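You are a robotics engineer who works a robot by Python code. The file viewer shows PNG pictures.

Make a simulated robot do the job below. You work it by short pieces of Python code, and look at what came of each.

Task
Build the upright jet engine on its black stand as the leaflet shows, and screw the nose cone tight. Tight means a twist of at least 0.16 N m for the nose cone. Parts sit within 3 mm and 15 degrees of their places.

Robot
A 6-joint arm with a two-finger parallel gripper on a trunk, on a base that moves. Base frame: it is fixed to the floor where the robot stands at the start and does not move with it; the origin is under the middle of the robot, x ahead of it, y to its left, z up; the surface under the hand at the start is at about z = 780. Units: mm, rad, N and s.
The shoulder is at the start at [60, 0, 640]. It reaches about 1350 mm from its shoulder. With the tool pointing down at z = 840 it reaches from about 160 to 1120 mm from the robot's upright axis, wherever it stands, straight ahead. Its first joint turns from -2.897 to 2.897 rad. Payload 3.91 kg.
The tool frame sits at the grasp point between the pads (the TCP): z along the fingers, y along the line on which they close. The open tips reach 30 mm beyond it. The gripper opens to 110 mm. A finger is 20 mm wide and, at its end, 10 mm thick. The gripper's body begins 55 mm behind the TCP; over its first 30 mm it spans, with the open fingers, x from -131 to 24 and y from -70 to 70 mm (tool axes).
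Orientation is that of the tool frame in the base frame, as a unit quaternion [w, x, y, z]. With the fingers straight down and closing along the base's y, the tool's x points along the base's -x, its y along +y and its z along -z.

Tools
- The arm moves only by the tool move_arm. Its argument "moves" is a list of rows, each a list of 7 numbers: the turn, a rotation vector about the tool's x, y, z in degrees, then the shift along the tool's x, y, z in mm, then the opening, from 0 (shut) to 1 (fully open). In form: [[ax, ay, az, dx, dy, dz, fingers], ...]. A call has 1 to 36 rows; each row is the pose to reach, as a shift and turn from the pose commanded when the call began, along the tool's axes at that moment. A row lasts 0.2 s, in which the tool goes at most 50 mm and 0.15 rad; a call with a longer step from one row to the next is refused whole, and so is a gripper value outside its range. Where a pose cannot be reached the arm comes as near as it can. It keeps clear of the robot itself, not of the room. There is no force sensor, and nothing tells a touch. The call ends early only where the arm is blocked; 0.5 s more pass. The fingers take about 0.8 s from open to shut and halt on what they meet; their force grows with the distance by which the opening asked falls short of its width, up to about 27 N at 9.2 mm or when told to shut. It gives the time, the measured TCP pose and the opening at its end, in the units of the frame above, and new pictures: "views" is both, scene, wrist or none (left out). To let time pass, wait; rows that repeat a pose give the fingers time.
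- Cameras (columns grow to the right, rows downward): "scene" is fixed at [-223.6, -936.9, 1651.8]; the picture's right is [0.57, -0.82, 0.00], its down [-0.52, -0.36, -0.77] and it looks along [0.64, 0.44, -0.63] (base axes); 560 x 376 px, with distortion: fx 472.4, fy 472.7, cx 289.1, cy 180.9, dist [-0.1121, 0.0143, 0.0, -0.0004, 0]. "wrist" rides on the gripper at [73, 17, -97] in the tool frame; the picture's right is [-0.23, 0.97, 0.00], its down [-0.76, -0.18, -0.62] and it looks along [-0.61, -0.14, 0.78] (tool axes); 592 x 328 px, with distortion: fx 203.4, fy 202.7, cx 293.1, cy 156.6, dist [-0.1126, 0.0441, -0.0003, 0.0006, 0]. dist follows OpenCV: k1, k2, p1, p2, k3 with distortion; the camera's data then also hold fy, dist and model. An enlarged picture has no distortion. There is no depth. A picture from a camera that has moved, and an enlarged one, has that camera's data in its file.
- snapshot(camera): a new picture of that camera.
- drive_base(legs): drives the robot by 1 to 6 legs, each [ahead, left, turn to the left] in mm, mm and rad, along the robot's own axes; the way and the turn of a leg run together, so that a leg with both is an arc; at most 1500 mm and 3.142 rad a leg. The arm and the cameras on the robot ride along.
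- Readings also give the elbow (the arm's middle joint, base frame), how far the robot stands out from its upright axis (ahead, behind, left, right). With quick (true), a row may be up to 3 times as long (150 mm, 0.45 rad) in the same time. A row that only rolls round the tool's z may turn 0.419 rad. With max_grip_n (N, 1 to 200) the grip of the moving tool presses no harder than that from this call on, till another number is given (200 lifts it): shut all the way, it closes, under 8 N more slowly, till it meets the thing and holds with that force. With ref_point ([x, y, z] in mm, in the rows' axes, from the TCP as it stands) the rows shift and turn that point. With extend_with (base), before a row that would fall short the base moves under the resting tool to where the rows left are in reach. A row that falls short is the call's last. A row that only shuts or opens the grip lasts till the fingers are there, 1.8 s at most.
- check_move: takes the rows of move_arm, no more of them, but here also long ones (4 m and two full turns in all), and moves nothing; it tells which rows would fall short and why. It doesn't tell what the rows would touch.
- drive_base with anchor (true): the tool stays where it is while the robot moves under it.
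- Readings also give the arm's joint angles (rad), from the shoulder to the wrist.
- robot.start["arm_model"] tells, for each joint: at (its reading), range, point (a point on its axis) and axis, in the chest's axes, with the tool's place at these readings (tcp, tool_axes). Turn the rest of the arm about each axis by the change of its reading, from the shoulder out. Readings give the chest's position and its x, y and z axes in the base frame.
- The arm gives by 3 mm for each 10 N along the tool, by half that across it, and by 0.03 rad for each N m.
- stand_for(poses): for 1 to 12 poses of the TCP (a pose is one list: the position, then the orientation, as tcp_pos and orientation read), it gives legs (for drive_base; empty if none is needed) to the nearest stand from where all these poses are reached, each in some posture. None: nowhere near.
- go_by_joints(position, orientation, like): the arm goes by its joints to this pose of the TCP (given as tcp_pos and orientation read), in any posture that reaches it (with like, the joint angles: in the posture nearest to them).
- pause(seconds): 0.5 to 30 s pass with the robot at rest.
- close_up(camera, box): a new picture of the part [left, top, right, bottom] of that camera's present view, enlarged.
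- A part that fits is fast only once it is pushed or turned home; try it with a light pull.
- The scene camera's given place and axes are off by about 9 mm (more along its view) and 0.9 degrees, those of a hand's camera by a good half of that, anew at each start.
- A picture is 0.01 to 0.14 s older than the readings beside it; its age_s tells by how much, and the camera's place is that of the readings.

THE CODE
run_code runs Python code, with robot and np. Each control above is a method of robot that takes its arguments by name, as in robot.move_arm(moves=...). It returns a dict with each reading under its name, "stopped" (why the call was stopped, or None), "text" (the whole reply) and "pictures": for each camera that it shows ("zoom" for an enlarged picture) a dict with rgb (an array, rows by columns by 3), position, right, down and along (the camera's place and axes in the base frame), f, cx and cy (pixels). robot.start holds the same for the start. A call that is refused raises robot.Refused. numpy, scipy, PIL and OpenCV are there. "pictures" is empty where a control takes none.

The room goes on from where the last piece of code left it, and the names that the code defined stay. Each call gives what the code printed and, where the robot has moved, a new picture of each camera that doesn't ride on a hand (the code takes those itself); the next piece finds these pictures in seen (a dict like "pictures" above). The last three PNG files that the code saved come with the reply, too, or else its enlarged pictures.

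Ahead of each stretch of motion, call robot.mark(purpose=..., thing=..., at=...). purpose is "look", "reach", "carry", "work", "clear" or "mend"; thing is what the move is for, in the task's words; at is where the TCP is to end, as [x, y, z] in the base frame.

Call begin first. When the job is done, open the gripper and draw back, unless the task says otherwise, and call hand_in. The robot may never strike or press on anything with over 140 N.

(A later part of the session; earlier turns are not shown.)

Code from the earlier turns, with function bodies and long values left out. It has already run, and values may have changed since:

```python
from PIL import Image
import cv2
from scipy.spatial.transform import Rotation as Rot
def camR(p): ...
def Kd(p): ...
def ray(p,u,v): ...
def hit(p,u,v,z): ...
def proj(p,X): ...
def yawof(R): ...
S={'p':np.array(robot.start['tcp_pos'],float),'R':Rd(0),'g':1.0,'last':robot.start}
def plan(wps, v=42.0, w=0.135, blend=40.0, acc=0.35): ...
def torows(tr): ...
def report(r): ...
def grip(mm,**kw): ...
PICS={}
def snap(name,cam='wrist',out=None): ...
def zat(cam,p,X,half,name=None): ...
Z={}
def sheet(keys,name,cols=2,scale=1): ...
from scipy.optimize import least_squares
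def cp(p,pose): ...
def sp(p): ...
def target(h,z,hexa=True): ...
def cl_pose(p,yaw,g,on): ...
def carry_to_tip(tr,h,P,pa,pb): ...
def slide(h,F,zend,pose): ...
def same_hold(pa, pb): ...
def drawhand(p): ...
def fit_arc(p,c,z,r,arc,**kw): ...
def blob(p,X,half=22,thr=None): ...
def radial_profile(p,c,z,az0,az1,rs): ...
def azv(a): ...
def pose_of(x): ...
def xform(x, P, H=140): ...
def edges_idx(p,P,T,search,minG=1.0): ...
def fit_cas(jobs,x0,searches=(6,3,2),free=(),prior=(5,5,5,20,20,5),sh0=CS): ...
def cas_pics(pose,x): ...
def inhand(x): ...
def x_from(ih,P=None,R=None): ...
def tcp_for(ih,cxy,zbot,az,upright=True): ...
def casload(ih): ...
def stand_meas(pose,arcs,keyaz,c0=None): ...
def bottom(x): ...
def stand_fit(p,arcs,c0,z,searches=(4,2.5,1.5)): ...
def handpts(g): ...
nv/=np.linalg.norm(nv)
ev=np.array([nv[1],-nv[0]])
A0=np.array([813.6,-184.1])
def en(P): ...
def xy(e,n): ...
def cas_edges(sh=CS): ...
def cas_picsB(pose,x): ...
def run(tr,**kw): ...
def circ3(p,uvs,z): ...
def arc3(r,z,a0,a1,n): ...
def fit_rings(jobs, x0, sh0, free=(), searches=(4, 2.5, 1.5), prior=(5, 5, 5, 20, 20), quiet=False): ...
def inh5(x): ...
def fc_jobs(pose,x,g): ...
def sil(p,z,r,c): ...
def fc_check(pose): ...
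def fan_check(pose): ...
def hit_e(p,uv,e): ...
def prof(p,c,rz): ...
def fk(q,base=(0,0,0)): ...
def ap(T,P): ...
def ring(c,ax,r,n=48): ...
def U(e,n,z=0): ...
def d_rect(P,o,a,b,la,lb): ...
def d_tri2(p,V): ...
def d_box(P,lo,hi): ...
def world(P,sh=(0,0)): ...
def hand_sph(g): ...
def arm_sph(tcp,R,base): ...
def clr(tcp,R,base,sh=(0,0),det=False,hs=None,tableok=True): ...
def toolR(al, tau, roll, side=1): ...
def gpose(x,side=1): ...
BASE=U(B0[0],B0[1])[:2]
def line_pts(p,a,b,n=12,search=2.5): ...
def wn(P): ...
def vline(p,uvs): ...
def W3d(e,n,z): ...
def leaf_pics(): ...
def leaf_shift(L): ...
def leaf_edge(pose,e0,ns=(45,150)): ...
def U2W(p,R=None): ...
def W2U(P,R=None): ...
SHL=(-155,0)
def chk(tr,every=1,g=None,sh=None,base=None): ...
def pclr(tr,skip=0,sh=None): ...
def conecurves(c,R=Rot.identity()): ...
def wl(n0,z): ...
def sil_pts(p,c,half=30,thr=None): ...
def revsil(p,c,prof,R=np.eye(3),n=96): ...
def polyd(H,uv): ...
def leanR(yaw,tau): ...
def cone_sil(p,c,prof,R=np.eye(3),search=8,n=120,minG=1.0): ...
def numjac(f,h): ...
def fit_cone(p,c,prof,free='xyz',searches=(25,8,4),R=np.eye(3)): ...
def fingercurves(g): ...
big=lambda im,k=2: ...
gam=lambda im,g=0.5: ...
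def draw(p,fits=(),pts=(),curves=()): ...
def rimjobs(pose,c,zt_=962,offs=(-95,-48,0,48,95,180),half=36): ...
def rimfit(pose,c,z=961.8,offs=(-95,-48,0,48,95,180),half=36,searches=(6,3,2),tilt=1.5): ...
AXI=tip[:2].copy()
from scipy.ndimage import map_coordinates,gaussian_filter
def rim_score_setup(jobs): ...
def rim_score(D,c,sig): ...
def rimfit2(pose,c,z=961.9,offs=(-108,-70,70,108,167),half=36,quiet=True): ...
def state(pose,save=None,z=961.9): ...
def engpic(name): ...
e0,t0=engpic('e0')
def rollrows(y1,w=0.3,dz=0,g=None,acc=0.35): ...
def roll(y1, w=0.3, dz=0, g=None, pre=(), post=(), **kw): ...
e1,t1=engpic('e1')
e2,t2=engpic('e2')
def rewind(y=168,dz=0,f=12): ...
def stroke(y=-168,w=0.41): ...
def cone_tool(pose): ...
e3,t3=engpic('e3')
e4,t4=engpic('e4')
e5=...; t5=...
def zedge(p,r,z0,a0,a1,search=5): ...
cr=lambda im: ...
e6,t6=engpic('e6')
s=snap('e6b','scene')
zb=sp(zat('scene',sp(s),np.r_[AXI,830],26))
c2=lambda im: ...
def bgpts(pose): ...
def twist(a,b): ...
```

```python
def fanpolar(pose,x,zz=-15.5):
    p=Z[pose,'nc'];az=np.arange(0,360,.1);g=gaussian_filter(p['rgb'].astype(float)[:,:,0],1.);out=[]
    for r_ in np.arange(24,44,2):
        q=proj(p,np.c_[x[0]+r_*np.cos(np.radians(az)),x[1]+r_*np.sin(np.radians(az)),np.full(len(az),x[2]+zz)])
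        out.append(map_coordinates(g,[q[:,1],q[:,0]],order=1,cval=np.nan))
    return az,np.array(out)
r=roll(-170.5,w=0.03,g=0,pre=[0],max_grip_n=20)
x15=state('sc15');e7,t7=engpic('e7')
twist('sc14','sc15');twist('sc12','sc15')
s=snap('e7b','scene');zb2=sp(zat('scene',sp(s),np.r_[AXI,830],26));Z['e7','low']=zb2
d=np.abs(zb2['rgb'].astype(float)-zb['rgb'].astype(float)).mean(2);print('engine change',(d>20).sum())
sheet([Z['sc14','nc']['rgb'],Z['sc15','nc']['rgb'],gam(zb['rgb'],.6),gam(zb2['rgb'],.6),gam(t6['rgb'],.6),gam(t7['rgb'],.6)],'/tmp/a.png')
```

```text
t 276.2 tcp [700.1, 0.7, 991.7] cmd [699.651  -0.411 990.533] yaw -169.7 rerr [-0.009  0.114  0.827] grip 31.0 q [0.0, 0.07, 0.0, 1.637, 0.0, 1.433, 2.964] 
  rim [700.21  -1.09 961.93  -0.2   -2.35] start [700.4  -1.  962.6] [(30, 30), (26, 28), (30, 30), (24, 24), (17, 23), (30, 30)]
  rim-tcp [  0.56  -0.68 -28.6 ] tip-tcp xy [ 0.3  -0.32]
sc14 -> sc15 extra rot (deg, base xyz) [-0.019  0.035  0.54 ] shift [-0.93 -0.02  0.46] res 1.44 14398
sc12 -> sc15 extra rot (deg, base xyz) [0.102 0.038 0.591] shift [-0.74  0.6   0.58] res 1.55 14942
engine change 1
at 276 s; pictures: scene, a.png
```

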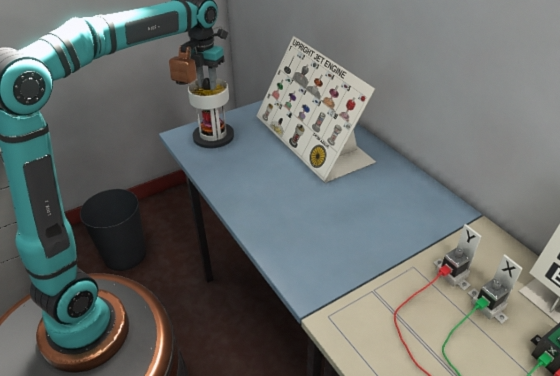

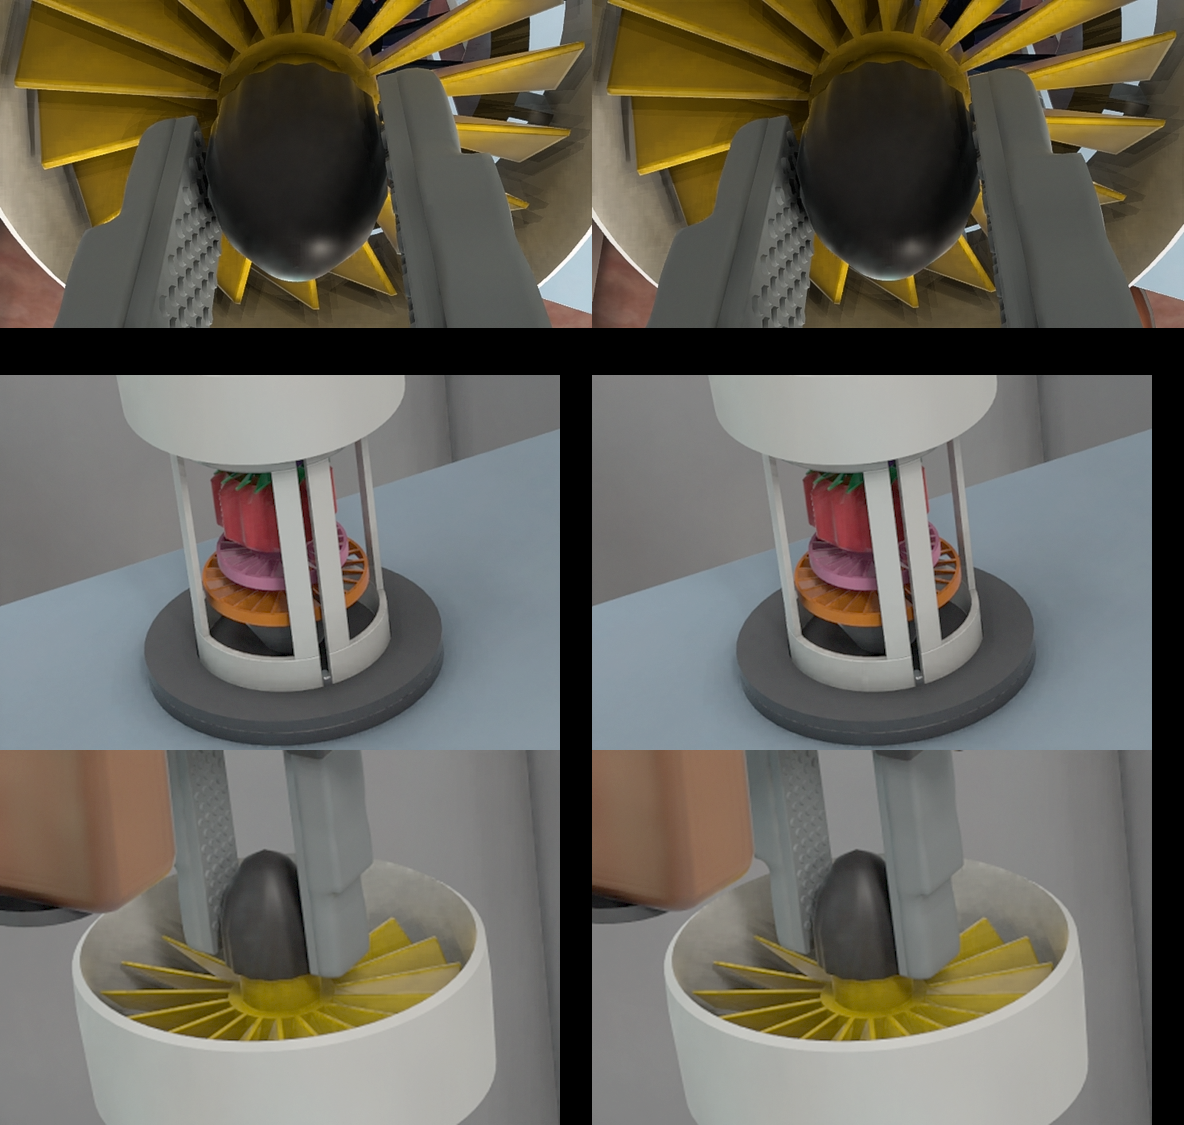

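```python
r=robot.move_arm(moves=[[0,0,0,0,0,-1,0],[0,0,0,0,0,-2,0]]);S['p']=S['p']+(0,0,2);S['last']=r;report(r)
x16=state('sc16');twist('sc15','sc16');e8,t8=engpic('e8')
robot.mark(purpose='clear',thing='nose cone',at=[float(S['p'][0]),float(S['p'][1]),1050.])
r=grip(46)
x17=state('sc17');twist('sc16','sc17');e9,t9=engpic('e9')
sheet([Z['sc16','nc']['rgb'],Z['sc17','nc']['rgb'],gam(t8['rgb'],.6),gam(t9['rgb'],.6)],'/tmp/a.png')
```

```text
t 276.6 tcp [700.1, 0.7, 991.7] cmd [699.651  -0.411 992.533] yaw -169.8 rerr [0.105 0.124 0.712] grip 31.0 q [0.0, 0.07, 0.0, 1.637, -0.002, 1.433, 2.965] 
  rim [700.22  -1.1  963.9    0.35  -1.91] start [700.5  -1.  964.6] [(30, 30), (26, 28), (30, 30), (23, 24), (17, 19), (30, 30)]
  rim-tcp [  0.57  -0.69 -28.63] tip-tcp xy [ 0.32 -0.34]
sc15 -> sc16 extra rot (deg, base xyz) [-0.011 -0.008 -0.107] shift [-0.02 -0.02 -1.99] res 0.82 13078
t 277.2 tcp [698.5, -1.0, 994.5] cmd [699.651  -0.411 992.533] yaw -170.1 rerr [0.105 0.124 0.37 ] grip 46.2 q [0.0, 0.07, 0.0, 1.634, 0.0, 1.438, 2.971] 
  rim [699.99  -0.29 961.96   0.09  -2.58] start [700.1  -0.2 962.9] [(30, 30), (26, 28), (30, 30), (11, 15), (27, 30), (30, 30)]
  rim-tcp [  0.34   0.12 -30.58] tip-tcp xy [0.08 0.47]
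sc16 -> sc17 extra rot (deg, base xyz) [ 0.064  0.014 -0.435] shift [-0.02 -1.04  2.28] res 1.21 12710
at 277 s; pictures: scene, a.png
```

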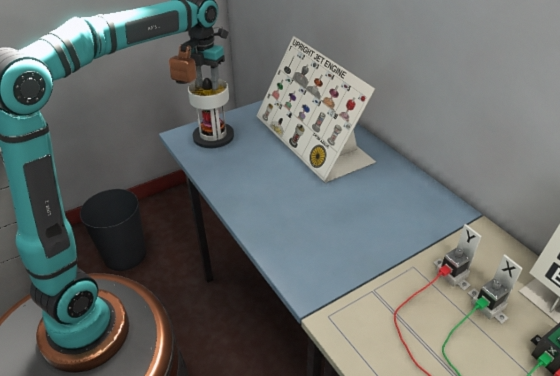

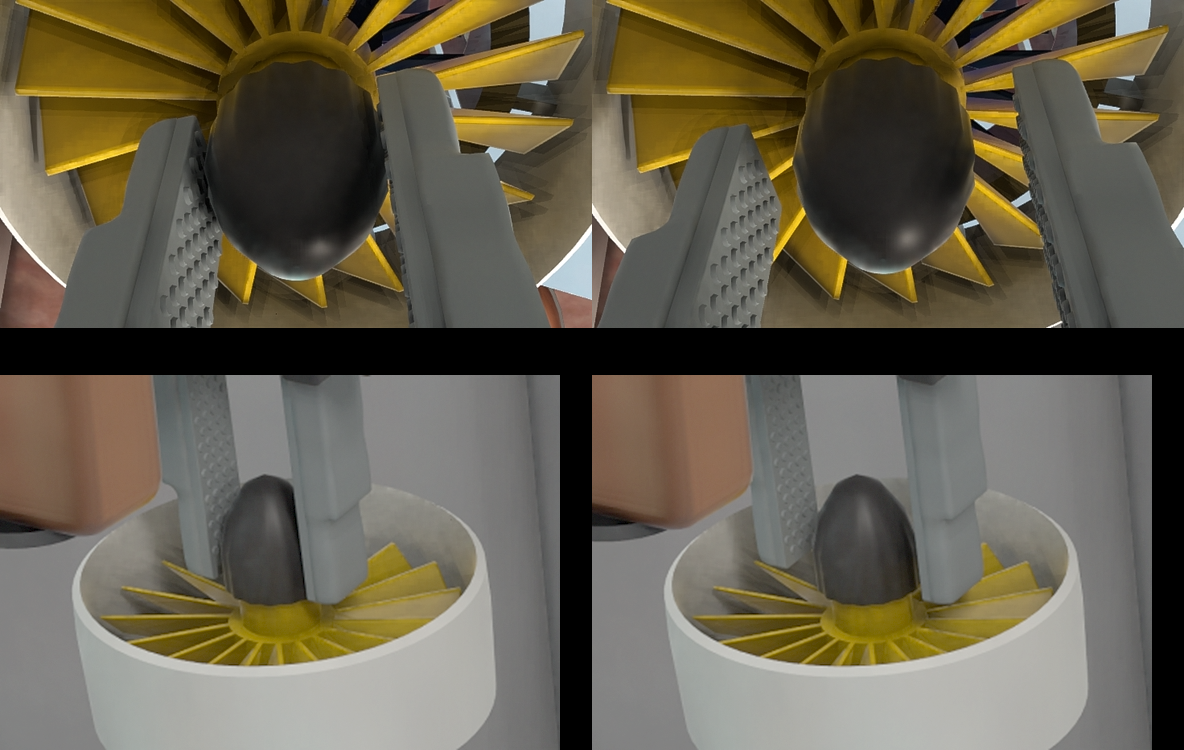

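```python
s=snap('e9b','scene');tz=sp(zat('scene',sp(s),np.r_[AXI,955],9));Z['e9','hub']=tz
Image.fromarray(big(gam(tz['rgb'],.6))).save('/tmp/a.png')
cr=lambda im:big(gam(im[170:290,210:360],.6),5)
sheet([cr(t0['rgb']),cr(t1['rgb']),cr(t5['rgb']),cr(t9['rgb'])],'/tmp/b.png')
print(tz['f'],t1['f'],np.linalg.norm(tz['position']-np.r_[AXI,955]))
for nm,t in(('t1',t1),('t2',t2),('t3',t3),('t4',t4),('t5',t5),('t6',t6),('t9',t9)):
    im=t['rgb'].astype(float);col=gaussian_filter((im[:,:,0]-im[:,:,2])[:,272:292].mean(1),0.7);g=np.gradient(col)
    k=190+np.argmax(g[190:245]);w_=np.clip(g[k-3:k+4],0,None);print(nm,'cone edge row %.2f'%(w_@np.arange(k-3,k+4)/w_.sum()),t['cy'])
```

```text
6764.3 4785.3 1489.0423551143792
t1 cone edge row 226.93 1156.9
t2 cone edge row 227.06 1156.9
t3 cone edge row 227.07 1156.9
t4 cone edge row 226.82 1156.9
t5 cone edge row 228.37 1156.9
t6 cone edge row 229.91 1156.9
t9 cone edge row 229.92 1156.9
at 277 s; pictures: a.png, b.png
```

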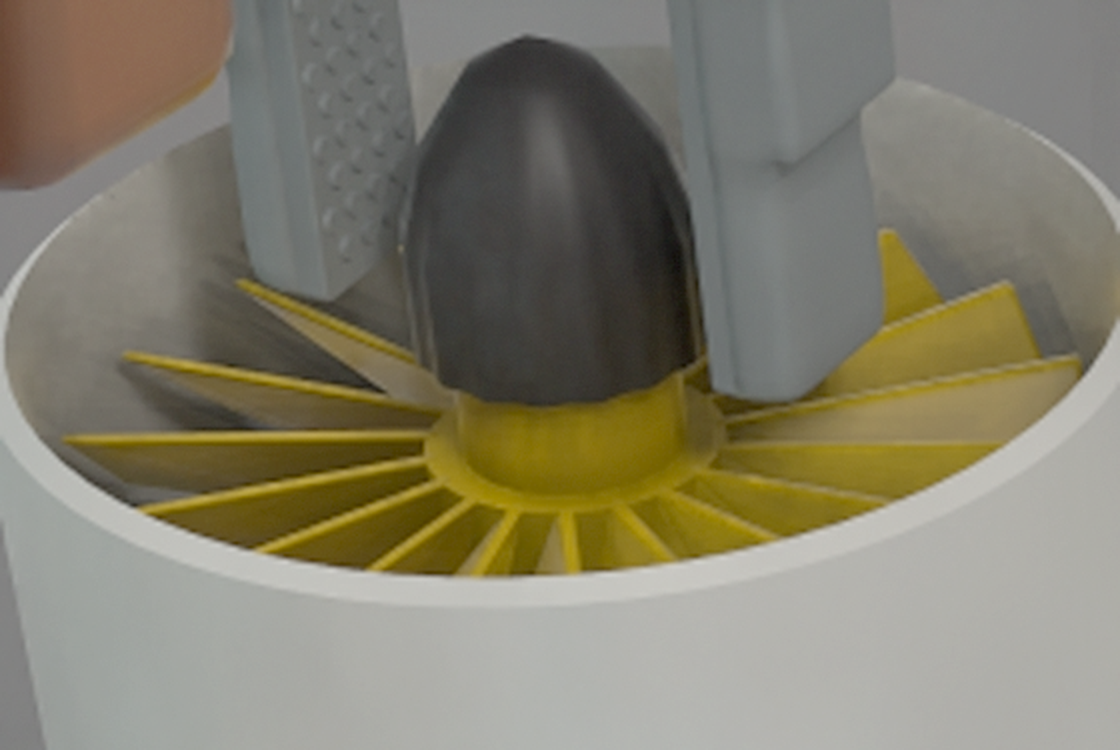

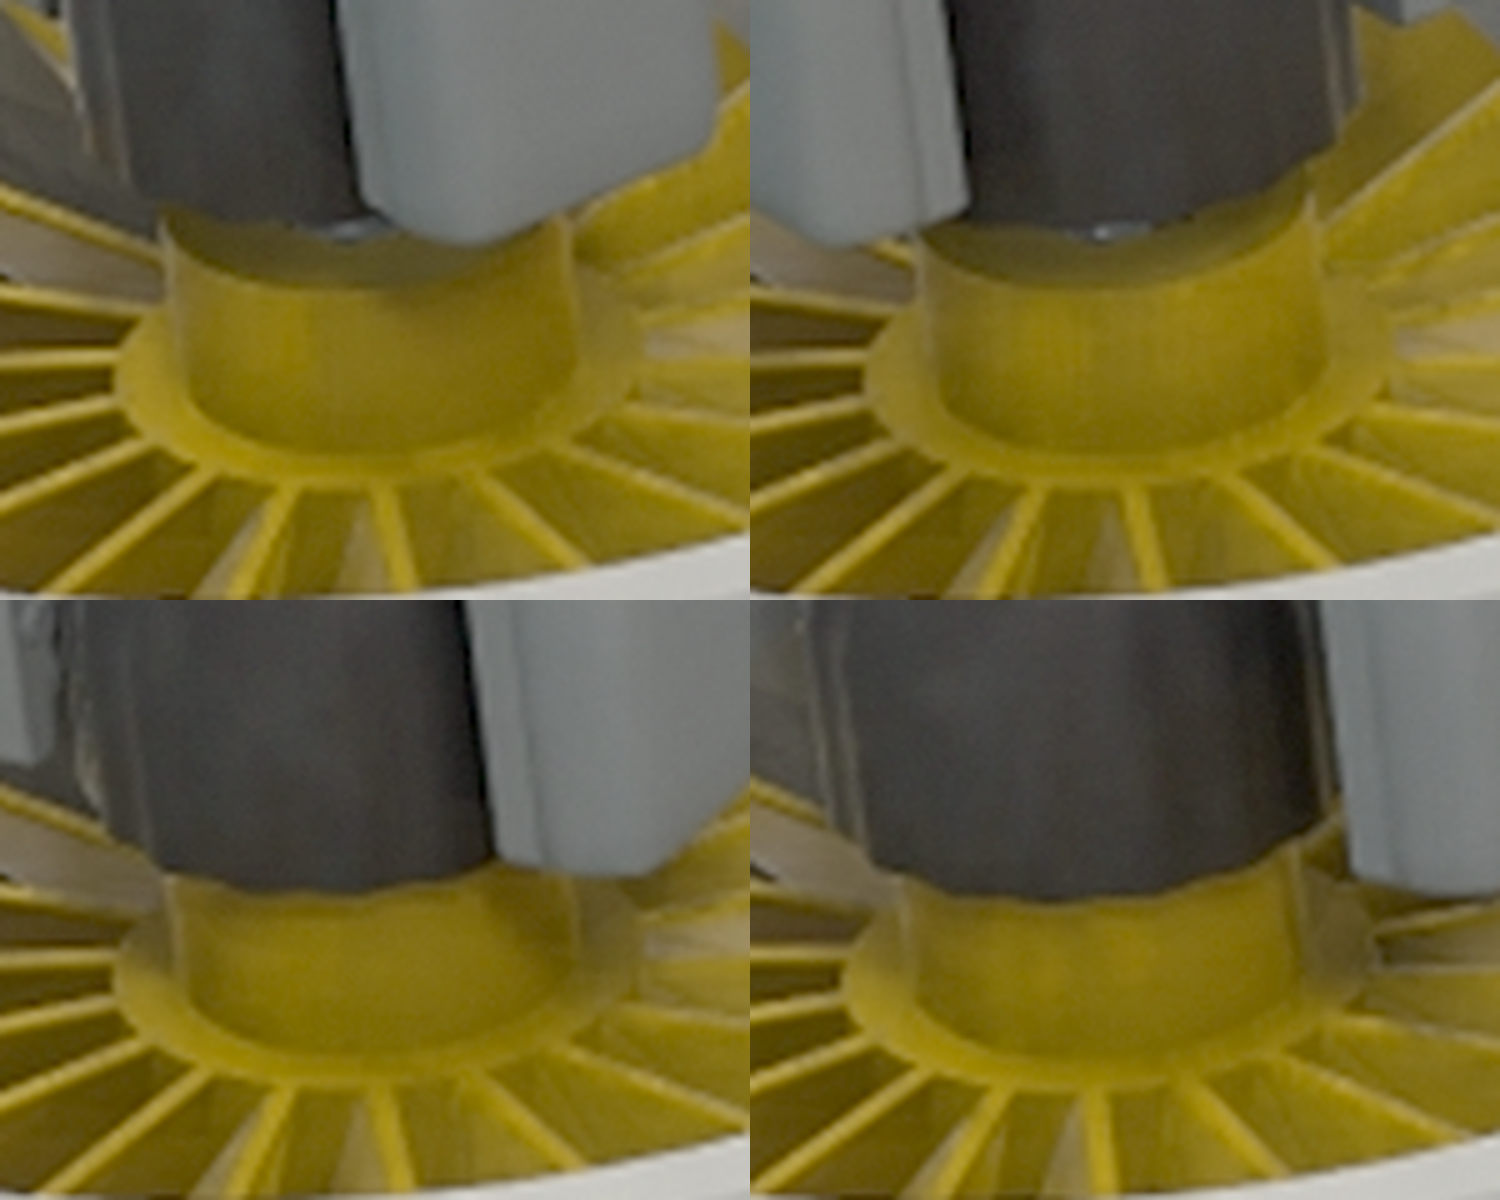

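```python
s=snap('lf0','scene');p=sp(s)
def leafcurves(de,dn=0):
    C=[W3d(de,-3+dn,781),W3d(de+425.7,-3+dn,781),W3d(de+425.7,149+dn,1040),W3d(de,149+dn,1040)]
    return [np.linspace(C[i],C[(i+1)%4],60) for i in range(4)]
zl=sp(zat('scene',p,W3d(57,70,900),85));Image.fromarray(big(draw(zl,curves=leafcurves(-155.4)))).save('/tmp/a.png')
PL=W3d(-236,80,915)
wps=[(S['p']+(0,0,52),-170.5,56),(W3d(-205,-90,1030),-75,95),(W3d(-240,30,960),-24.9,110),(PL,-24.9,110)]
tr=plan(wps,v=[26,42,42,26],w=0.14,blend=35)
def chk2(tr,sh=SHL):
    for i,(P,R,gg) in enumerate(tr):
        p_,Ru=W2U(P,R);hs=hand_sph(gg*110);o,q5,over=clr(p_,Ru,BASE,sh,det=True,hs=hs)
        Q=P+R.apply(hs[0]);rr=np.linalg.norm(Q[:,:2]-AXI,axis=1)
        dc=(np.hypot(np.maximum(rr-16,0),np.maximum(Q[:,2]-995,0))-hs[1]).min();df=(np.hypot(np.maximum(rr-62,0),np.maximum(Q[:,2]-962,0))-hs[1]).min()
        print(i,np.round(en(P)),round(yawof(R)),'cone %.0f case %.0f'%(dc,df),'over',round(over),sorted([kv for kv in o.items() if kv[0][1]!='engine'],key=lambda kv:kv[1])[:3])
chk2(tr);print(robot.check_move(moves=torows(tr))['text'])
```

```text
0 [-119. -181.  997.] -170 cone 7 case 5 over 0 []
1 [-119. -181. 1010.] -170 cone 8 case 18 over 0 []
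2 [-120. -179. 1031.] -170 cone 13 case 39 over 0 []
3 [-126. -173. 1040.] -165 cone 20 case 48 over 0 []
4 [-131. -168. 1042.] -157 cone 22 case 50 over 0 []
5 [-138. -161. 1041.] -149 cone 22 case 49 over 0 []
6 [-145. -153. 1040.] -142 cone 23 case 48 over 0 []
7 [-152. -146. 1039.] -134 cone 24 case 47 over 0 []
8 [-159. -138. 1038.] -126 cone 25 case 46 over 0 []
9 [-166. -131. 1037.] -118 cone 26 case 45 over 0 []
10 [-173. -123. 1035.] -110 cone 27 case 43 over 0 []
11 [-180. -116. 1034.] -102 cone 29 case 42 over 0 []
12 [-187. -109. 1033.] -95 cone 32 case 41 over 0 []
13 [-193. -101. 1031.] -87 cone 38 case 39 over 0 []
14 [-199.  -93. 1028.] -79 cone 45 case 36 over 0 []
15 [-206.  -80. 1023.] -71 cone 58 case 34 over 0 []
16 [-213.  -62. 1014.] -63 cone 71 case 37 over 0 []
17 [-219.  -43. 1003.] -55 cone 90 case 51 over 0 []
18 [-224.  -24.  992.] -48 cone 114 case 72 over 0 []
19 [-230.   -6.  981.] -40 cone 139 case 94 over 0 [(('copper', 'leaf'), 24.3)]
20 [-235.   13.  970.] -32 cone 162 case 120 over 0 [(('copper', 'leaf'), 29.3)]
21 [-238.   31.  957.] -25 cone 162 case 135 over 0 [(('f1', 'leaf'), 36.6)]
22 [-238.   51.  941.] -25 cone 170 case 140 over 0 [(('f1', 'leaf'), 17.4), (('f1b', 'leaf'), 23.0)]
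23 [-237.   67.  927.] -25 cone 176 case 144 over 0 [(('f1b', 'leaf'), 7.3), (('f1', 'leaf'), 13.1), (('rail', 'leaf'), 30.0)]
24 [-236.   77.  918.] -25 cone 181 case 146 over 0 [(('f1b', 'leaf'), 6.4), (('f1', 'leaf'), 12.3), (('rail', 'leaf'), 22.9)]
25 [-236.   80.  915.] -25 cone 183 case 147 over 0 [(('f1b', 'leaf'), 6.0), (('f1', 'leaf'), 12.1), (('rail', 'leaf'), 21.5)]
every row is in reach
at 277 s; pictures: scene, a.png
```

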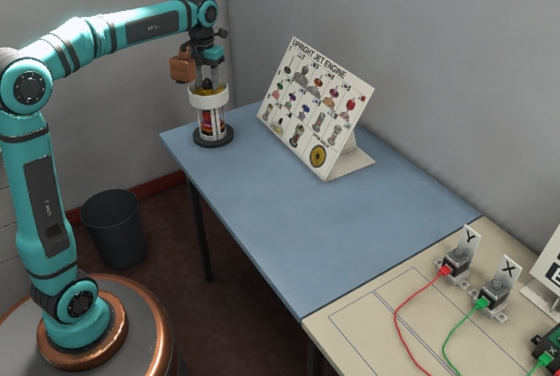

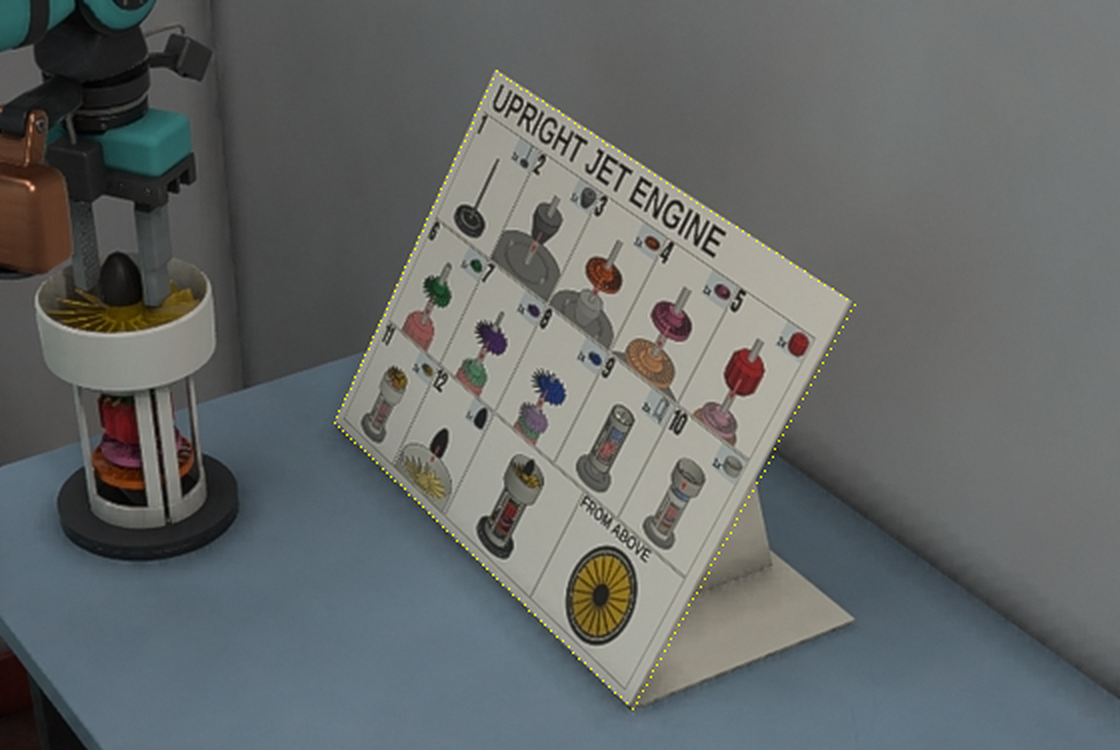

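```python
PL=W3d(-238,80,915)
wps=[(S['p']+(0,0,56),-170.5,56),(W3d(-212,-90,1035),-65,95),(W3d(-245,15,975),-24.9,110),(PL,-24.9,110)]
tr=plan(wps,v=[26,42,40,26],w=0.14,blend=35)
print(pclr(tr).round())
k=4
robot.mark(purpose='reach',thing='leaflet',at=[float(x) for x in PL])
r=run(tr,max_grip_n=200)
w=snap('lf1','wrist','/tmp/w.png');p=cp(w,'lf1')
Image.fromarray(big(draw(p,curves=leafcurves(-155.4)))).save('/tmp/w.png')
s=snap('lf1s','scene');zl=sp(zat('scene',sp(s),W3d(-150,0,920),70));Image.fromarray(big(zl['rgb'])).save('/tmp/a.png')
```

```text
[ 0.  5. 26. 38. 41. 41. 40. 39. 38. 37. 36. 35. 34. 33. 31. 29. 26. 29. 47. 51. 39. 51. 39. 20. 10.  8.  8.]
t 283.0 tcp [986.8, -0.0, 916.7] cmd [986.368  -1.904 915.   ] yaw -25.1 rerr [-0.249 -0.062 -0.17 ] grip 109.9 q [0.0, 0.597, 0.0, 1.016, -0.003, 1.522, 0.436]
at 283 s; pictures: scene, w.png, a.png
```

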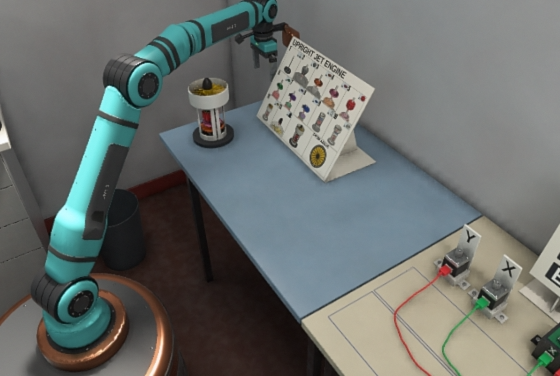

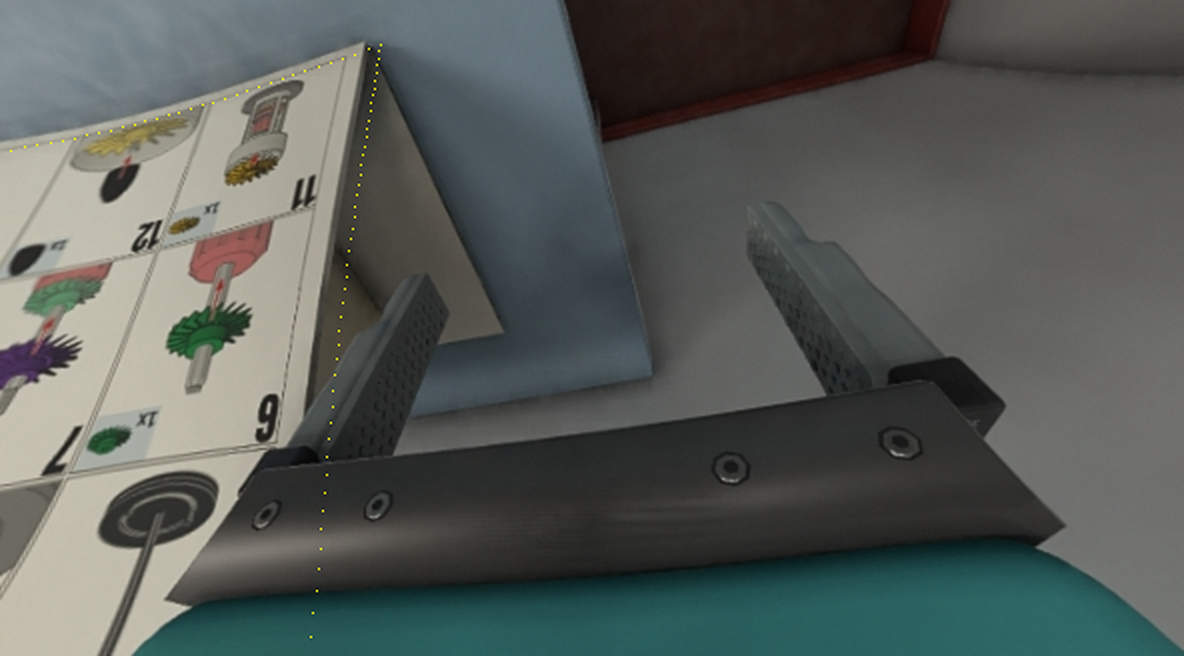

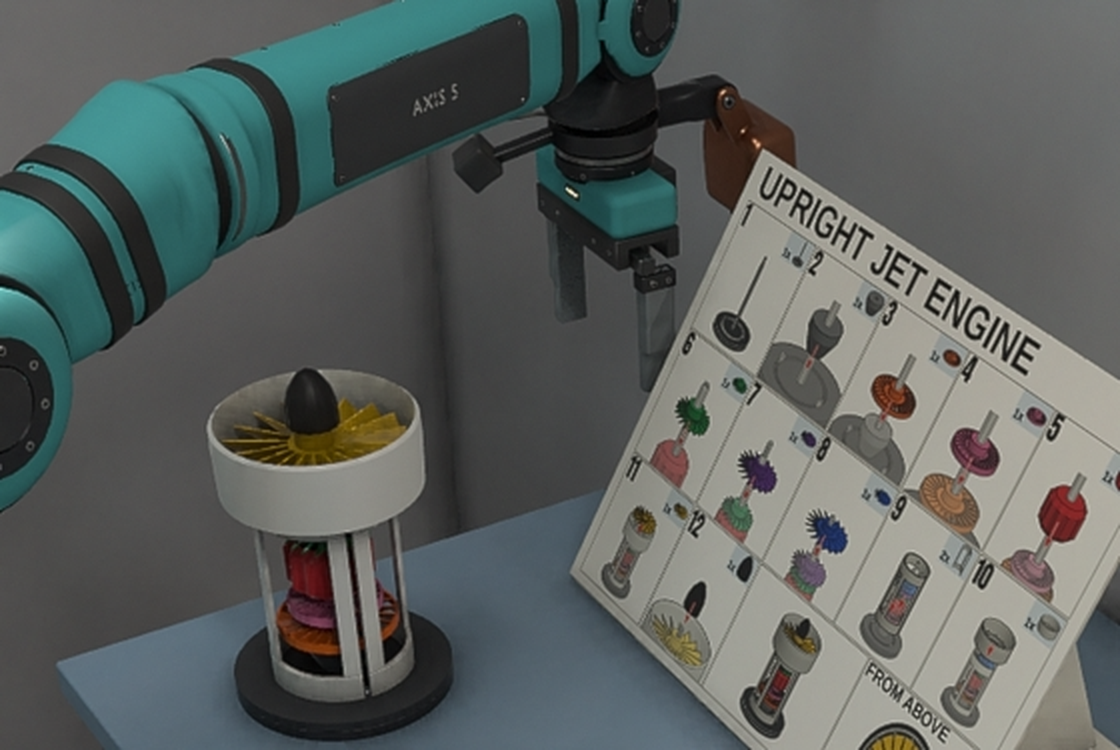

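```python
e0=en(hit(p,440/2,190/2,781))[0];print(e0)
p=leaf_edge('lf1',e0,(30,150))
# board edge at finger height
b=np.array([en(ray(p,*q)*1+p['position']) for q in [(340/2,180/2),(315/2,330/2)]])
for q in [(345/2,150/2),(312/2,350/2)]:
    o=en(p['position']);d=en(ray(p,*q)+p['position'])-o;nrm=np.array([0,259,-152.]);t=((np.array([0,-3,781])-o)@nrm)/(d@nrm);print(np.round(o+t*d,1))
```

```text
-152.13854701249778
edge e at n=80: -149.8, turn -0.07 deg
[-146.1   30.   837.3]
[-145.    74.5  913.1]
at 283 s; pictures: none, as the robot has not moved
```

```python
PE=W3d(-63.5,80,915)
tr=plan([(W3d(-212,80,915),None,None),(PE,None,None)],v=[7,11],acc=0.35,blend=1)
print(len(tr),robot.check_move(moves=torows(tr))['text'])
robot.mark(purpose='work',thing='leaflet',at=[float(x) for x in PE])
r=run(tr)
p=leaf_edge('lf2',5.7,(30,150))
Image.fromarray(big(PICS['lf2']['rgb'])).save('/tmp/w.png')
s=snap('lf2s','scene');zl=sp(zat('scene',sp(s),W3d(212,70,900),85));Image.fromarray(big(draw(zl,curves=leafcurves(0)))).save('/tmp/a.png')
```

```text
21 every row is in reach
t 288.1 tcp [913.4, -159.9, 917.4] cmd [ 912.899 -160.184  915.   ] yaw -25.2 rerr [-0.273 -0.174 -0.282] grip 109.8 q [0.185, 0.476, 0.0, 1.213, -0.003, 1.445, 0.253] 
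edge e at n=80: 6.2, turn -0.28 deg
at 288 s; pictures: scene, w.png, a.png
```

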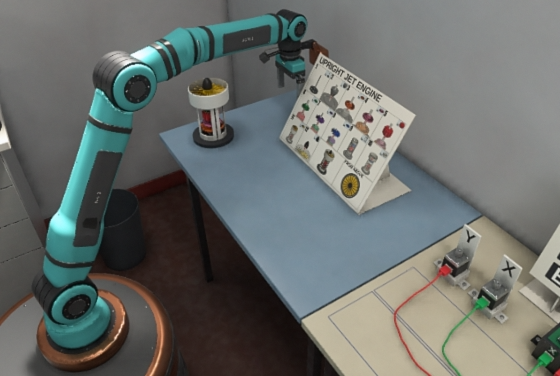

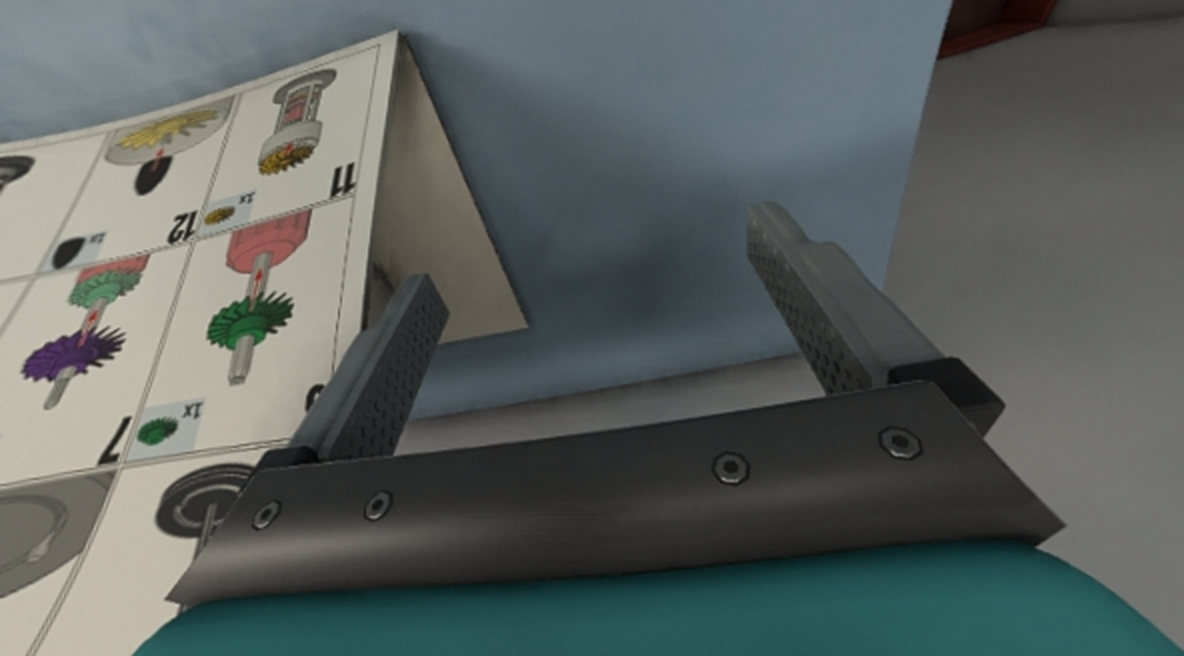

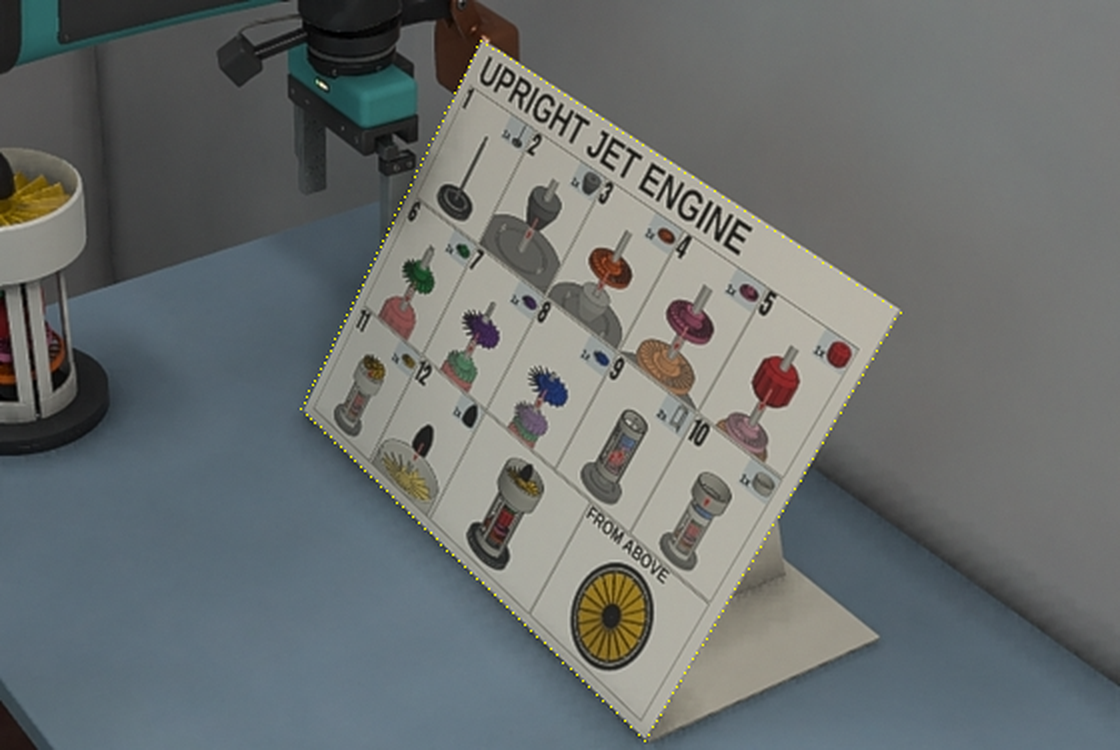

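```python
PF=W3d(-95,30,1095)
tr=plan([(W3d(-90,76,925),None,None),(PF,None,None)],v=[18,38],blend=14)
print(pclr(tr,sh=(5,0)).round(),robot.check_move(moves=torows(tr))['text'])
robot.mark(purpose='clear',thing='leaflet',at=[float(x) for x in PF])
r=run(tr)
def hp(im,k=14):
    g=im.astype(float).mean(2);h=gaussian_filter(g,1.)-gaussian_filter(g,7);return np.repeat(np.clip(128+k*h,0,255).astype(np.uint8)[:,:,None],3,2)
sheet([hp(Z['sc12','rn70']['rgb']),hp(Z['sc14','rn70']['rgb']),hp(Z['sc12','rn-108']['rgb']),hp(Z['sc14','rn-108']['rgb']),hp(t5['rgb'],25),hp(t6['rgb'],25)],'/tmp/a.png')
ef,tf=engpic('ef')
Image.fromarray(big(gam(ef['rgb'],.7))).save('/tmp/b.png')
```

```text
[ -2.   5.  18.  29.  46.  69.  91. 104. 108.] every row is in reach
t 290.3 tcp [880.9, -109.9, 1096.7] cmd [ 880.809 -110.561 1095.   ] yaw -25.1 rerr [-0.298 -0.286 -0.17 ] grip 109.9 q [0.131, 0.436, 0.0, 0.944, -0.003, 1.752, 0.305]
at 290 s; pictures: scene, a.png, b.png
```

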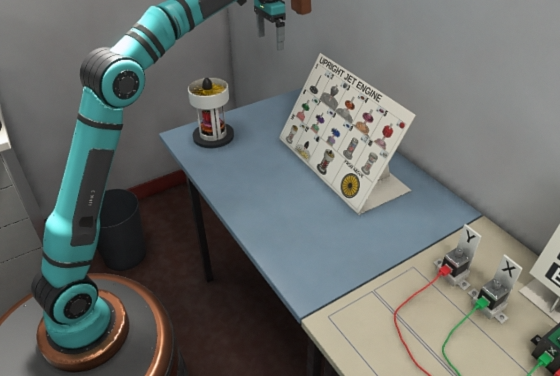

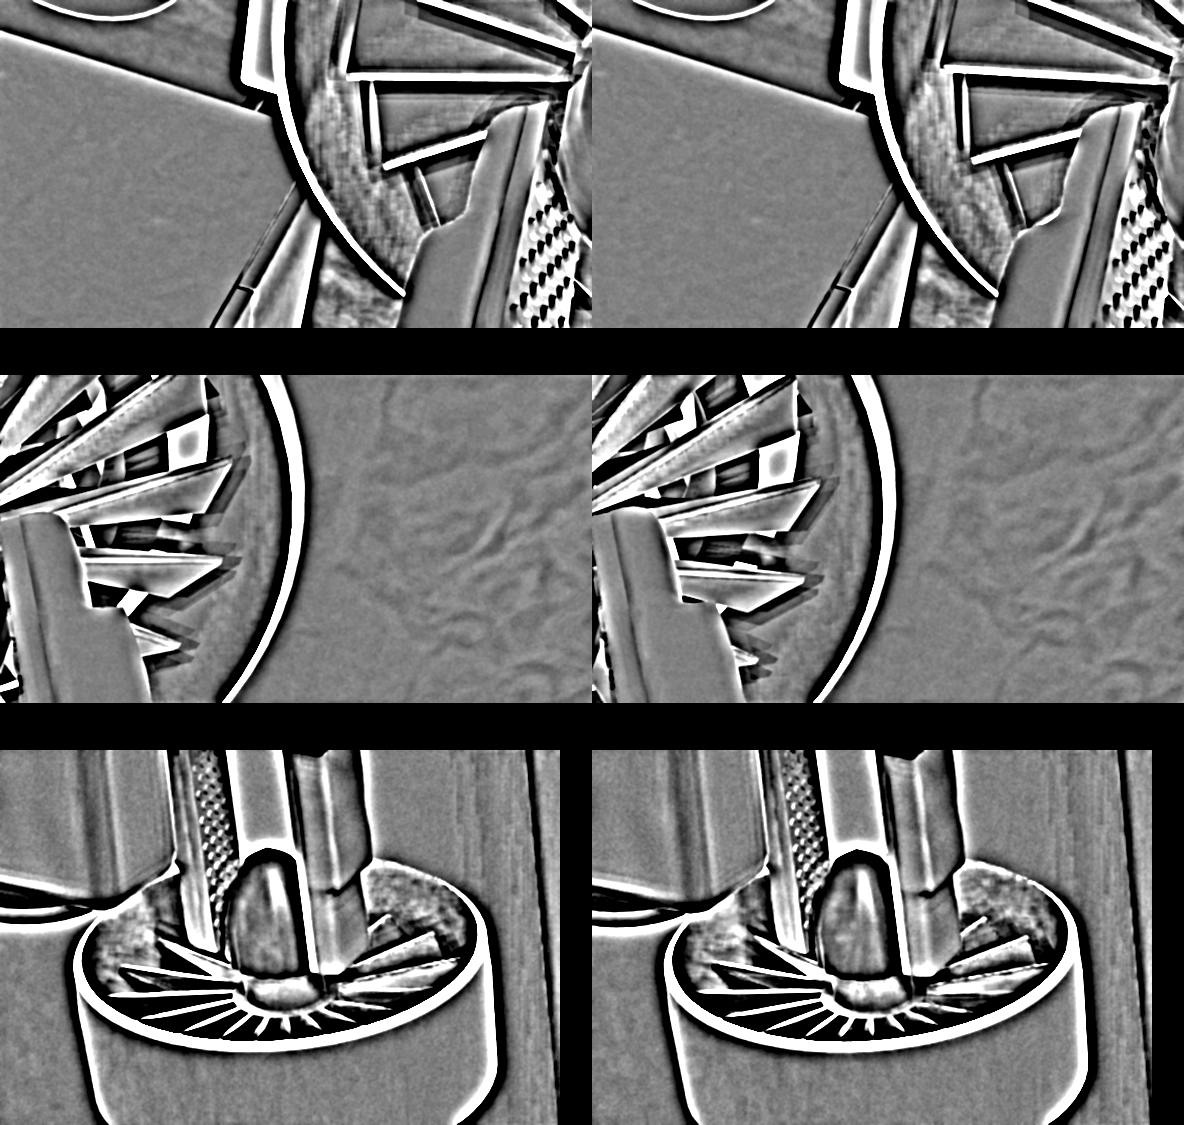

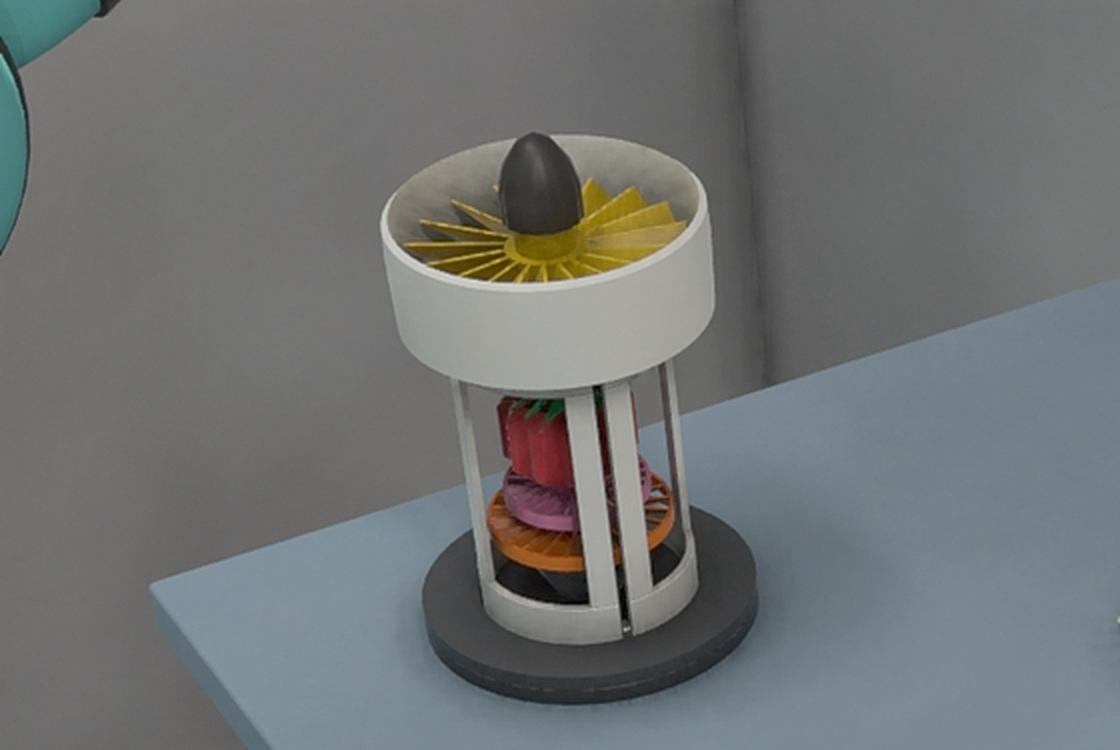

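```python
ks=[k for k in Z if isinstance(k,tuple) and k[0].startswith('w')]
print(ks)
sheet([PICS[k]['rgb'] for k in('w59','w60','w61','w62','w63','w64','w66','w67','w68')],'/tmp/a.png',cols=3)
hk=[k for k in ks if k[1]=='held'];sheet(hk[:12],'/tmp/b.png',cols=3)
```

```text
[('w0', 'blue'), ('w0', 'pink'), ('w0', 'stand'), ('w0', 'tip'), ('w0', 'grey'), ('w0', 'orange'), ('w0', 'purple'), ('w1', 'blue'), ('w1', 'pink'), ('w1', 'stand'), ('w1', 'tip'), ('w1', 'grey'), ('w1', 'red'), ('w1', 'fan'), ('w2', 'grey'), ('w2', 'red'), ('w2', 'fan'), ('w2', 'tipL'), ('w2', 'tipR'), ('w3', 'grey'), ('w4', 'grey'), ('w5', 'tip'), ('w5', 'held'), ('w5', 'stand'), ('w5', 'red'), ('w5', 'fan'), ('w5', 'pink'), ('w5', 'blue'), ('w6', 'stand'), ('w7', 'held'), ('w8', 'held'), ('w8', 'hex'), ('w8', 'hextop'), ('w10', 'orange'), ('w10', 'purple'), ('w10', 'green'), ('w11', 'held'), ('w12', 'held'), ('w12', 'stand'), ('w13', 'held'), ('w14', 'held'), ('w16', 'pink'), ('w16', 'blue'), ('w17', 'held'), ('w18', 'held'), ('w19', 'held'), ('w20', 'held'), ('w22', 'red'), ('w23', 'held'), ('w24', 'held'), ('w25', 'held'), ('w27', 'green'), ('w27', 'cas'), ('w27', 'purple'), ('w28', 'held'), ('w29', 'held'), ('w30', 'held'), ('w31', 'held'), ('w33', 'purple'), ('w34', 'held'), ('w35', 'held'), ('w36', 'held'), ('w37', 'held'), ('w39', 'blue'), ('w40', 'held'), ('w41', 'held'), ('w42', 'held'), ('w43', 'held'), ('w45', 'cas'), ('w45', 'ctop'), ('w45', 'cbot'), ('w45', 'cfar'), ('w46', 'ctop'), ('w46', 'cbot'), ('w46', 'cfar'), ('w47', 'ctop'), ('w47', 'cbot'), ('w47', 'cfar'), ('w47', 'stand'), ('w47', 'key'), ('w47', 'tip'), ('w48', 'ctop'), ('w48', 'cbot'), ('w48', 'cfar'), ('w48', 'stand'), ('w48', 'key'), ('w49', 'ctop'), ('w49', 'cbot'), ('w49', 'cfar'), ('w49', 'stand'), ('w51', 'nose'), ('w51',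 'leafback'), ('w51', 'cas'), ('w52', 'cas'), ('w52', 'nose'), ('w52', 'ctop'), ('w52', 'cbot'), ('w52', 'cfar'), ('w53', 'ctop'), ('w53', 'cbot'), ('w53', 'cfar'), ('w54', 'nose'), ('w55', 'ctop'), ('w55', 'cbot'), ('w55', 'cfar'), ('w55', 'stand'), ('w55', 'key'), ('w55', 'tip'), ('w56', 'ctop'), ('w56', 'cbot'), ('w56', 'cfar'), ('w56', 'stand'), ('w56', 'key'), ('w57', 'ctop'), ('w57', 'cbot'), ('w57', 'cfar'), ('w59', 'fc'), ('w59', 'fa'), ('w59', 'fb'), ('w60', 'fa'), ('w60', 'fb'), ('w61', 'fa'), ('w61', 'fb'), ('w61', 'tip'), ('w62', 'fa'), ('w62', 'fb'), ('w62', 'tip'), ('w63', 'fa'), ('w63', 'fb'), ('w63', 'tip'), ('w64', 'fa'), ('w64', 'fb'), ('w64', 'tip'), ('w66', 'fan'), ('w67', 'held'), ('w68', 'held'), ('w68', 'tip'), ('w68', 'rim'), ('w69', 'rim'), ('w70', 'rim'), ('w71', 'held'), ('w72', 'held')]
at 290 s; pictures: a.png, b.png
```

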